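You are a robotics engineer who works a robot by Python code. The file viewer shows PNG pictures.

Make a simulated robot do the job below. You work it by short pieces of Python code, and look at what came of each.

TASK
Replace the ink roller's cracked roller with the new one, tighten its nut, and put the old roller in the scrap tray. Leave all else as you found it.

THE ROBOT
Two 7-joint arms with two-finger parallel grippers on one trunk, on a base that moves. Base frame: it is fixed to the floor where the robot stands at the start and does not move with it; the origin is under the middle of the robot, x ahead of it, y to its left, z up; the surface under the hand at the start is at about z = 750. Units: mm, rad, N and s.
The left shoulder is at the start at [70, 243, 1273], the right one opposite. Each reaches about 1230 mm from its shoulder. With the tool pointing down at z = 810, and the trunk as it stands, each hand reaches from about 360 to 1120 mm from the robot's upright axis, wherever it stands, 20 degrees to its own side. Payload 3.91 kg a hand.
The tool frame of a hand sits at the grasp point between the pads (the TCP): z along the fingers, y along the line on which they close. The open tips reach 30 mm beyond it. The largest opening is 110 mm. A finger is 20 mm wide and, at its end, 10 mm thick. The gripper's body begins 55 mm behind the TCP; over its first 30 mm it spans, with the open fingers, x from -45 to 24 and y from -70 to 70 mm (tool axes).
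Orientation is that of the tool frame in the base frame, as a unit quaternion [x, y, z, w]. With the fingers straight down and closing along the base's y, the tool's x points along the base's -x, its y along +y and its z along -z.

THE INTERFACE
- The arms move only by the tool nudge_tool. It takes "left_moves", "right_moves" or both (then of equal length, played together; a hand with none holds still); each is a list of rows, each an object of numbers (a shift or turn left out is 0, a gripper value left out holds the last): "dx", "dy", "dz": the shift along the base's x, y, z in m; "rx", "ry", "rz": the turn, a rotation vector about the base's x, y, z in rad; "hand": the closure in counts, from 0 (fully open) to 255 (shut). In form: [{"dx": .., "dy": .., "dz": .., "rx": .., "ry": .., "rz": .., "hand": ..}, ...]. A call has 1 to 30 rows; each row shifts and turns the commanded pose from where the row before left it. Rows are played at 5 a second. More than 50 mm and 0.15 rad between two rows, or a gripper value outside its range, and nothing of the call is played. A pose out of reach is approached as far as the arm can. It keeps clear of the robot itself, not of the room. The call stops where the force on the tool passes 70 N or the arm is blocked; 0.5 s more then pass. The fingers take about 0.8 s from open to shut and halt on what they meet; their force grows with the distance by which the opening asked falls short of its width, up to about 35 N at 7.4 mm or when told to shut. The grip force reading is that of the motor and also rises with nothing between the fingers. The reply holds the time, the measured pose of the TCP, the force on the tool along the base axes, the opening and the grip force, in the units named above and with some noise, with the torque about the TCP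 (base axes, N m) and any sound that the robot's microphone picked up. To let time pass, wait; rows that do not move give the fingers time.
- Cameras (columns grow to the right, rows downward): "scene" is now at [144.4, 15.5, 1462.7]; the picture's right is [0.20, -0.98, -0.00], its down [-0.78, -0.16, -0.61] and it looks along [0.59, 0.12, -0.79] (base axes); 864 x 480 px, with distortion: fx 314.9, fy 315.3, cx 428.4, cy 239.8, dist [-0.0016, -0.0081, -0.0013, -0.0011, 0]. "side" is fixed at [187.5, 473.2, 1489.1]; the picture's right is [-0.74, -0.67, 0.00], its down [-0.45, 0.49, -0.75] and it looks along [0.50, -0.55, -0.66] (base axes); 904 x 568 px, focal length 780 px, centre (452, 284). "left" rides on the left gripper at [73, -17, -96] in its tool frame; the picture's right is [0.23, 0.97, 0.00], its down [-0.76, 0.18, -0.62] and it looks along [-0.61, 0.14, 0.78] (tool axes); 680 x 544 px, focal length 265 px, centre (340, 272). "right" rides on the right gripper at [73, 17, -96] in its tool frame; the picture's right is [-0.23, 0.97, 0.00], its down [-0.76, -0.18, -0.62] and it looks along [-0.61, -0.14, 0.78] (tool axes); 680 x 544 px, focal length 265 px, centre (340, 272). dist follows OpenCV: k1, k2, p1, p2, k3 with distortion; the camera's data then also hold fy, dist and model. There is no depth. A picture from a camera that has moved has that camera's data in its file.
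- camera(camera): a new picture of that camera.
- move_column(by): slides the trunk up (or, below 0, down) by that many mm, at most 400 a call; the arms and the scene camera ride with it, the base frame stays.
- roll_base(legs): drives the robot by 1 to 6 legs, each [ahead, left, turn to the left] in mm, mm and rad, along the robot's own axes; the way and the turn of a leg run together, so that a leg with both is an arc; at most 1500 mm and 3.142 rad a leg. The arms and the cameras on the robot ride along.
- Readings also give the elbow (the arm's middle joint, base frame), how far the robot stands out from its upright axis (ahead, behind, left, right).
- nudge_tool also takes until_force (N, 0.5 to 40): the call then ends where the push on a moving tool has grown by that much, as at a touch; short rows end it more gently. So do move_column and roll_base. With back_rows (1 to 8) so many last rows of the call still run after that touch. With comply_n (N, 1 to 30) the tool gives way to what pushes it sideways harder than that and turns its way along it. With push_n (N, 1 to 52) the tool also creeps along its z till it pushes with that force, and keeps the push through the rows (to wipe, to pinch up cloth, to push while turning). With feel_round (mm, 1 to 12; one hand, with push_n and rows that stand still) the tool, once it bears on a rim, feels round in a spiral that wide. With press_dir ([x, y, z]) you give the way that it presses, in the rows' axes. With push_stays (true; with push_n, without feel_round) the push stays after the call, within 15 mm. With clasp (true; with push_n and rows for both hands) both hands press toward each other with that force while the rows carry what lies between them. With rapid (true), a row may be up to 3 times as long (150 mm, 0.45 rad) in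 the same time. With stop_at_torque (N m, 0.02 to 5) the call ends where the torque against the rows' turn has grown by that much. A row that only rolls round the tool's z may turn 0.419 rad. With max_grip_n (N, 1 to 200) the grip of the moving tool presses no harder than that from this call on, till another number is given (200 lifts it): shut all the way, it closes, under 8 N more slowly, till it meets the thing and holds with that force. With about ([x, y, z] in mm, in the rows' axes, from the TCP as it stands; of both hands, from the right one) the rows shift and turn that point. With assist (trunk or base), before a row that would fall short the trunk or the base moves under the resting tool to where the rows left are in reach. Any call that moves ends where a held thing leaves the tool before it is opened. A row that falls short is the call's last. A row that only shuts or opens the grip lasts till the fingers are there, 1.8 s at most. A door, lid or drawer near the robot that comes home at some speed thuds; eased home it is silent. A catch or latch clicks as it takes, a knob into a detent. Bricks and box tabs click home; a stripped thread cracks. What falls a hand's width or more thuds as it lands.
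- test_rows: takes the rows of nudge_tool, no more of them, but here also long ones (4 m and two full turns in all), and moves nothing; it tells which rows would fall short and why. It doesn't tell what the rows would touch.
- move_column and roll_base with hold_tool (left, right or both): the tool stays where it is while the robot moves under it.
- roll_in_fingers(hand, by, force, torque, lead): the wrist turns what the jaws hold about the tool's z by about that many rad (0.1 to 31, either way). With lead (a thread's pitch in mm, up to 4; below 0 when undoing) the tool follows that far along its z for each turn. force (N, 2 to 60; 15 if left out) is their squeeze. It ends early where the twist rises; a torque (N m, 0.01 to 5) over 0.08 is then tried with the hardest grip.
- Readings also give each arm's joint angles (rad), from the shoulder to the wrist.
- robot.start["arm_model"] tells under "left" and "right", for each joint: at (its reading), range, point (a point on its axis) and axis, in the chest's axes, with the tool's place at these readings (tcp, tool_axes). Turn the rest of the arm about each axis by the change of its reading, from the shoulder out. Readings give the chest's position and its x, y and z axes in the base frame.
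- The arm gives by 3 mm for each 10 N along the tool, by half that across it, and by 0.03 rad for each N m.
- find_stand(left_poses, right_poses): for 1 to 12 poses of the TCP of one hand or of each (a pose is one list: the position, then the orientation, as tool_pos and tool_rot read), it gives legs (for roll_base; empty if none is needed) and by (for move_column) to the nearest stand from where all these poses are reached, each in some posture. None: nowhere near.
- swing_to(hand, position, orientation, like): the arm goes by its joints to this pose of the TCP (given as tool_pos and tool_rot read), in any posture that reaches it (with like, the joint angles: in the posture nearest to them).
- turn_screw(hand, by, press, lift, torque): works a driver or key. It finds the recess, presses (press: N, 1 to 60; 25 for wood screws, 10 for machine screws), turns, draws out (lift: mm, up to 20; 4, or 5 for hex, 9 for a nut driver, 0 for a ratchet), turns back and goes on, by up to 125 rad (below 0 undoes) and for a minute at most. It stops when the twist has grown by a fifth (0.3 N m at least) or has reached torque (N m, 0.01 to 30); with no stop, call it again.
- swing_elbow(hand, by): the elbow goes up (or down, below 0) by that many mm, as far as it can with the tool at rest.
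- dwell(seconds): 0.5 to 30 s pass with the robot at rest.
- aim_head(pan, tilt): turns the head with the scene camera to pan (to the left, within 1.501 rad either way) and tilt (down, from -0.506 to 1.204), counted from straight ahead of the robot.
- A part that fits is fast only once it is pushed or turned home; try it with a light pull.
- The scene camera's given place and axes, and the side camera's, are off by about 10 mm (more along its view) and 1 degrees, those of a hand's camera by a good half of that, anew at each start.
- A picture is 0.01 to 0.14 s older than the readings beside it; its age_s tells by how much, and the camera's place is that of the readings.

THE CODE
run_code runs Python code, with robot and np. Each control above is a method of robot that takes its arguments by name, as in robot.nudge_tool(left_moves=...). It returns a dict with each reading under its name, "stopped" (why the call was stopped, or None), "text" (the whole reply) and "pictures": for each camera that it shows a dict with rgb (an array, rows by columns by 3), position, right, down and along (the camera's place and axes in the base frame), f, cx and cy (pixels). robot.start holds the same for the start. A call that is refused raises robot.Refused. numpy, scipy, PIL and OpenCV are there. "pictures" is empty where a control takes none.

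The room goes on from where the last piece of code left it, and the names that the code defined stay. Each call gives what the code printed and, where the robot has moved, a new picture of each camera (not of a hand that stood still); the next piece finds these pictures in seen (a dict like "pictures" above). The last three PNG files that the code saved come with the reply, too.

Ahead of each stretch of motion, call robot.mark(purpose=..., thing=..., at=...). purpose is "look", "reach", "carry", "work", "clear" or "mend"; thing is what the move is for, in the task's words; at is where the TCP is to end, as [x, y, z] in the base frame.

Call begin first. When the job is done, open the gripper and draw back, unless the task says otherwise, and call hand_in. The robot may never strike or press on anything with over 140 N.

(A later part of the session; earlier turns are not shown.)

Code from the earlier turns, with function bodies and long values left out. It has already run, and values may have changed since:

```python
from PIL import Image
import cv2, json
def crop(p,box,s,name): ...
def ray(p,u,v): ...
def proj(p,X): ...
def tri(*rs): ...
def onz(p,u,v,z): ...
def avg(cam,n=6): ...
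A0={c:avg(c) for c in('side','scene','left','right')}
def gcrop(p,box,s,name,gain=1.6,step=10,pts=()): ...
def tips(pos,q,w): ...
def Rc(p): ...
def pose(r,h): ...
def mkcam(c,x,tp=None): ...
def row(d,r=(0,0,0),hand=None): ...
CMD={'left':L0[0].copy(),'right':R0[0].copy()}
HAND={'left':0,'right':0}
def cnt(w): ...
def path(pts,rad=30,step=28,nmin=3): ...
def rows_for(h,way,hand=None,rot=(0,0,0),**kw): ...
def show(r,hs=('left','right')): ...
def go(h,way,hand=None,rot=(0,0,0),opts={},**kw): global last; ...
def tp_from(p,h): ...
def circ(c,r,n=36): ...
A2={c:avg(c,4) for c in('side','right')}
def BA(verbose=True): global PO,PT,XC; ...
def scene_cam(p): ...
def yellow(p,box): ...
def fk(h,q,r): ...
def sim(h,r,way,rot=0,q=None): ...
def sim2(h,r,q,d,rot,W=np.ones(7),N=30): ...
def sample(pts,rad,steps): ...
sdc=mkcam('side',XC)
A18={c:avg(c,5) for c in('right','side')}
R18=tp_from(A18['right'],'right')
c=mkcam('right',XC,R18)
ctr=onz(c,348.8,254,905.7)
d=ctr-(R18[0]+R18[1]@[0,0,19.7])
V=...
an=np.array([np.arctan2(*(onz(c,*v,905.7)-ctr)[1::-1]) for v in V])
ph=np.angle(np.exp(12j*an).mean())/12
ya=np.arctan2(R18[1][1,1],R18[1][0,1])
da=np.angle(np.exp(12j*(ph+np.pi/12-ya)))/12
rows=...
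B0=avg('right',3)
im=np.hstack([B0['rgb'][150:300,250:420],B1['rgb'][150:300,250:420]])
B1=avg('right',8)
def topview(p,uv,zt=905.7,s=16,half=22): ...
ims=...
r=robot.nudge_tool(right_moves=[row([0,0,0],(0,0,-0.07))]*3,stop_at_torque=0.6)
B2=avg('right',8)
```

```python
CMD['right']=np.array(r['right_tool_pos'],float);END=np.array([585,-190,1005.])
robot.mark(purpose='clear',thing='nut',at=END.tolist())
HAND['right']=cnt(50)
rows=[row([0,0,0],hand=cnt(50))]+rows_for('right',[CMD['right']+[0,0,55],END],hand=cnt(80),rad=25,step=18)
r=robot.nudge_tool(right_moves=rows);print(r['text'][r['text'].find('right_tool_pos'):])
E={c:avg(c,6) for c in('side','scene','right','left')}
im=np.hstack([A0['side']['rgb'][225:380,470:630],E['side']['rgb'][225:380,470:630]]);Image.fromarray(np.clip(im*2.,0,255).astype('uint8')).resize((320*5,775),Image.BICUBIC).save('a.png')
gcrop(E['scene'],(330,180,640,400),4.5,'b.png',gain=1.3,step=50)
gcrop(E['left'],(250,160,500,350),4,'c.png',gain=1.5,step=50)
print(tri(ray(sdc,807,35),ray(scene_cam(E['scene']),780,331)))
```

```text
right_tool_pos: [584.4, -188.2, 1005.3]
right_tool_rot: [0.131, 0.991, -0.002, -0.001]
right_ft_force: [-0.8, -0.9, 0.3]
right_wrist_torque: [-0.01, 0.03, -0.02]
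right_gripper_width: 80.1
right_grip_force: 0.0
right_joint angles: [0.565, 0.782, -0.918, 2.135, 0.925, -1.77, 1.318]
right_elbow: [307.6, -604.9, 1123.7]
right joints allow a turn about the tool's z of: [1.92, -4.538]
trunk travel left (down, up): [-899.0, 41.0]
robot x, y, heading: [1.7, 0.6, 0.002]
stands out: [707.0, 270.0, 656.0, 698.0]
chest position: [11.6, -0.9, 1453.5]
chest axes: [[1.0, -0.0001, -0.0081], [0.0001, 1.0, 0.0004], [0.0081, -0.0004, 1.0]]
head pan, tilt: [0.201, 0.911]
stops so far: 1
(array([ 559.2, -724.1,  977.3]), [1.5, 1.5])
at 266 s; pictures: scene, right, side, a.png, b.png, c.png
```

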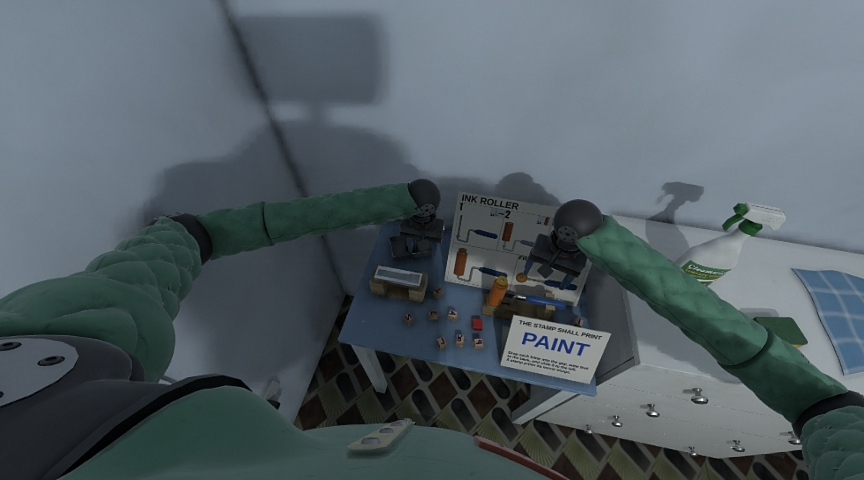

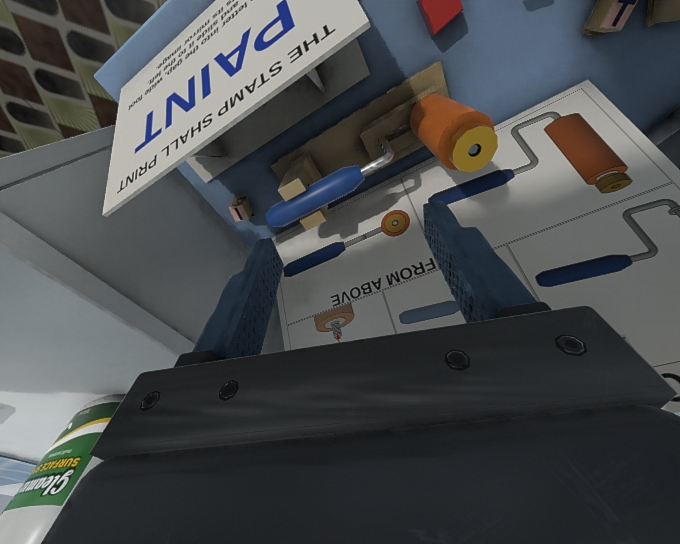

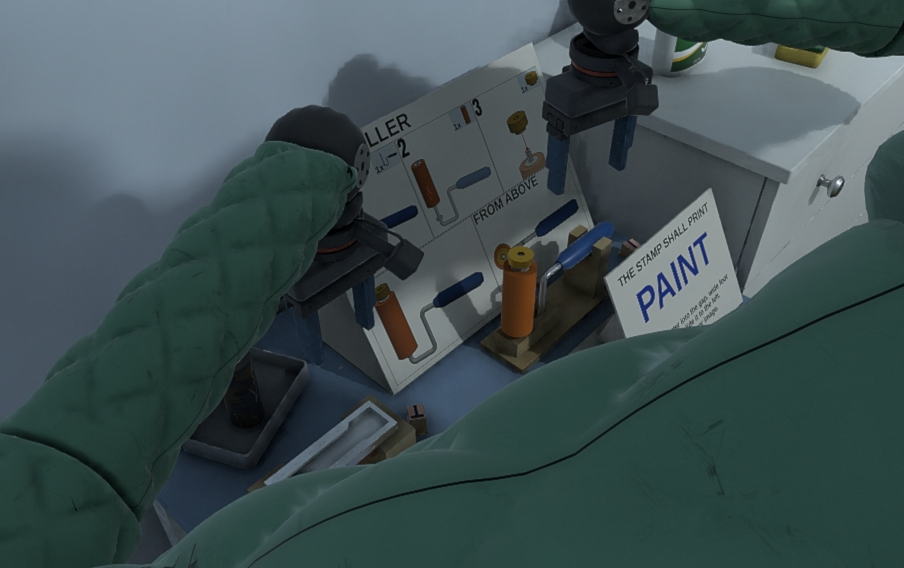

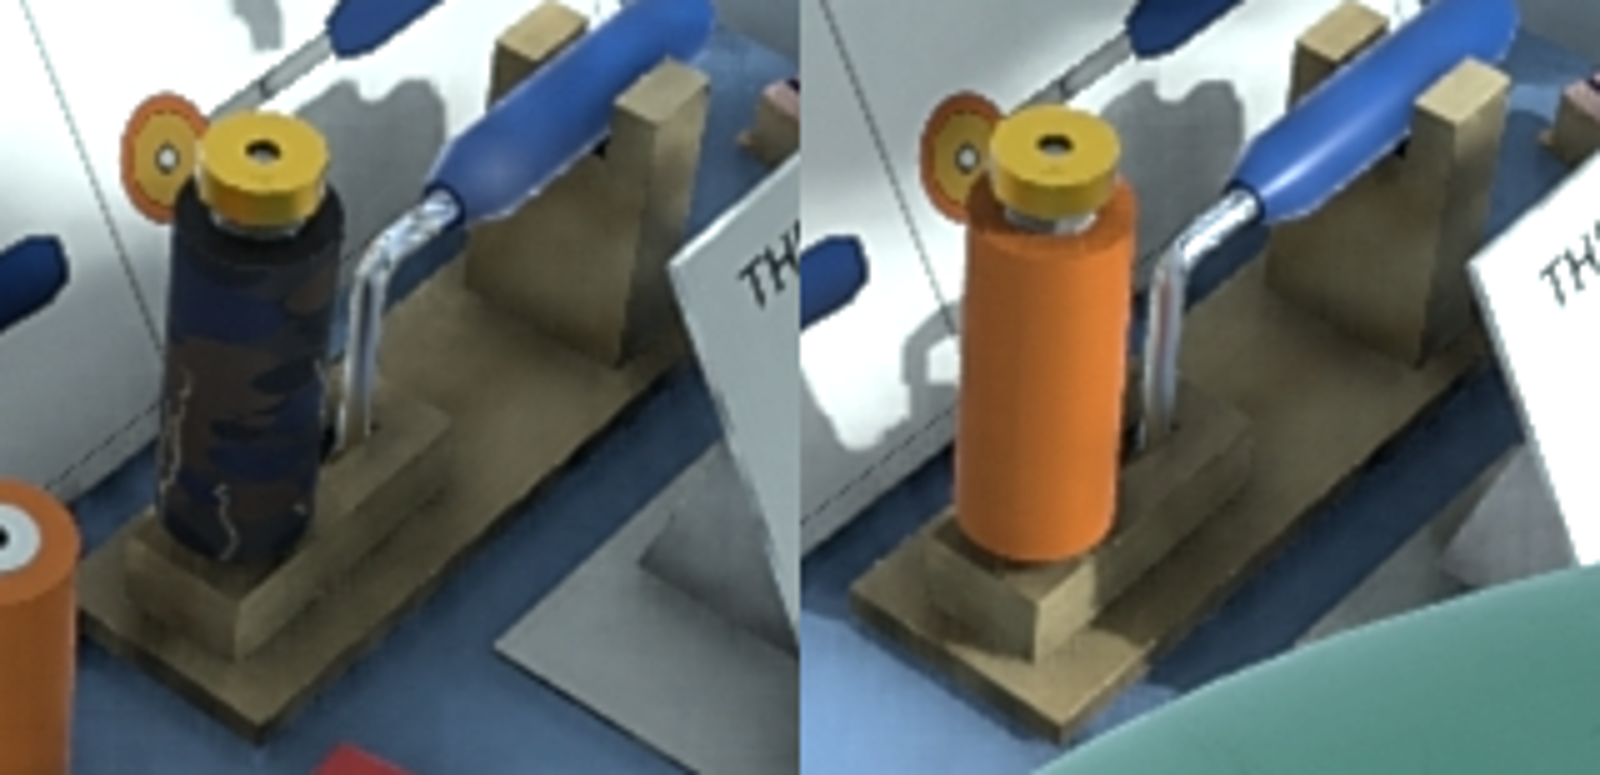

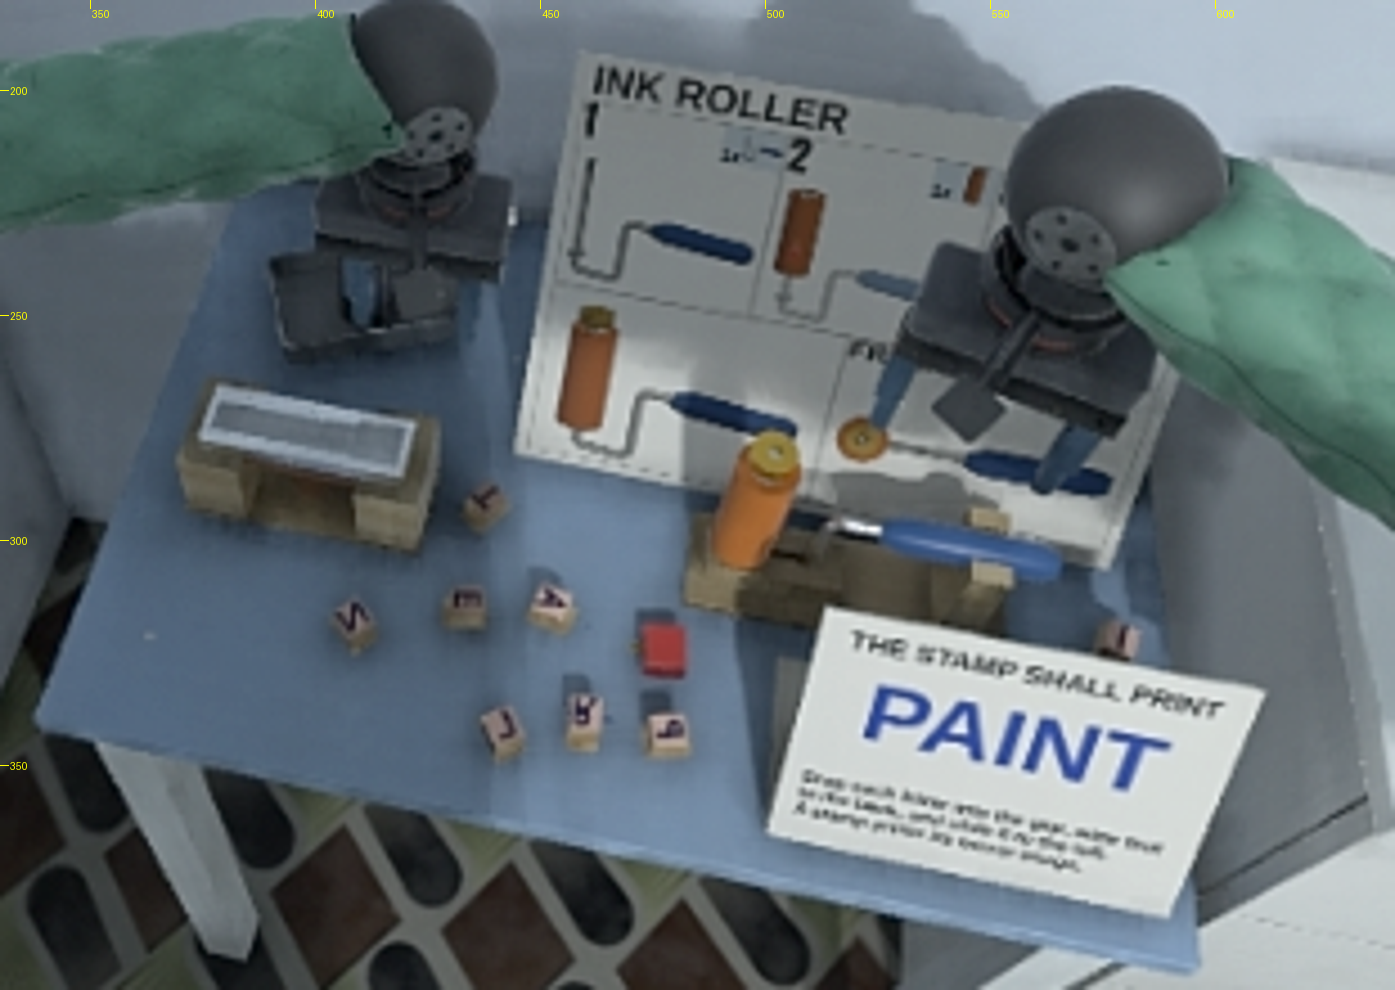

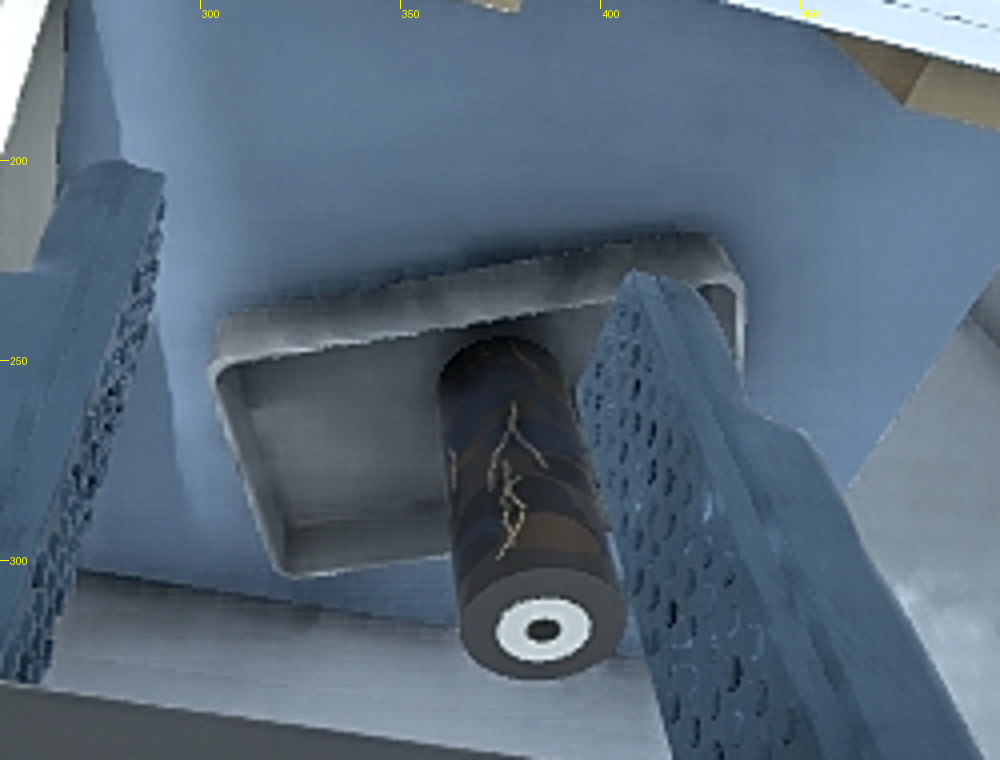

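Request:
hand_in()

```text
Handed in.
```

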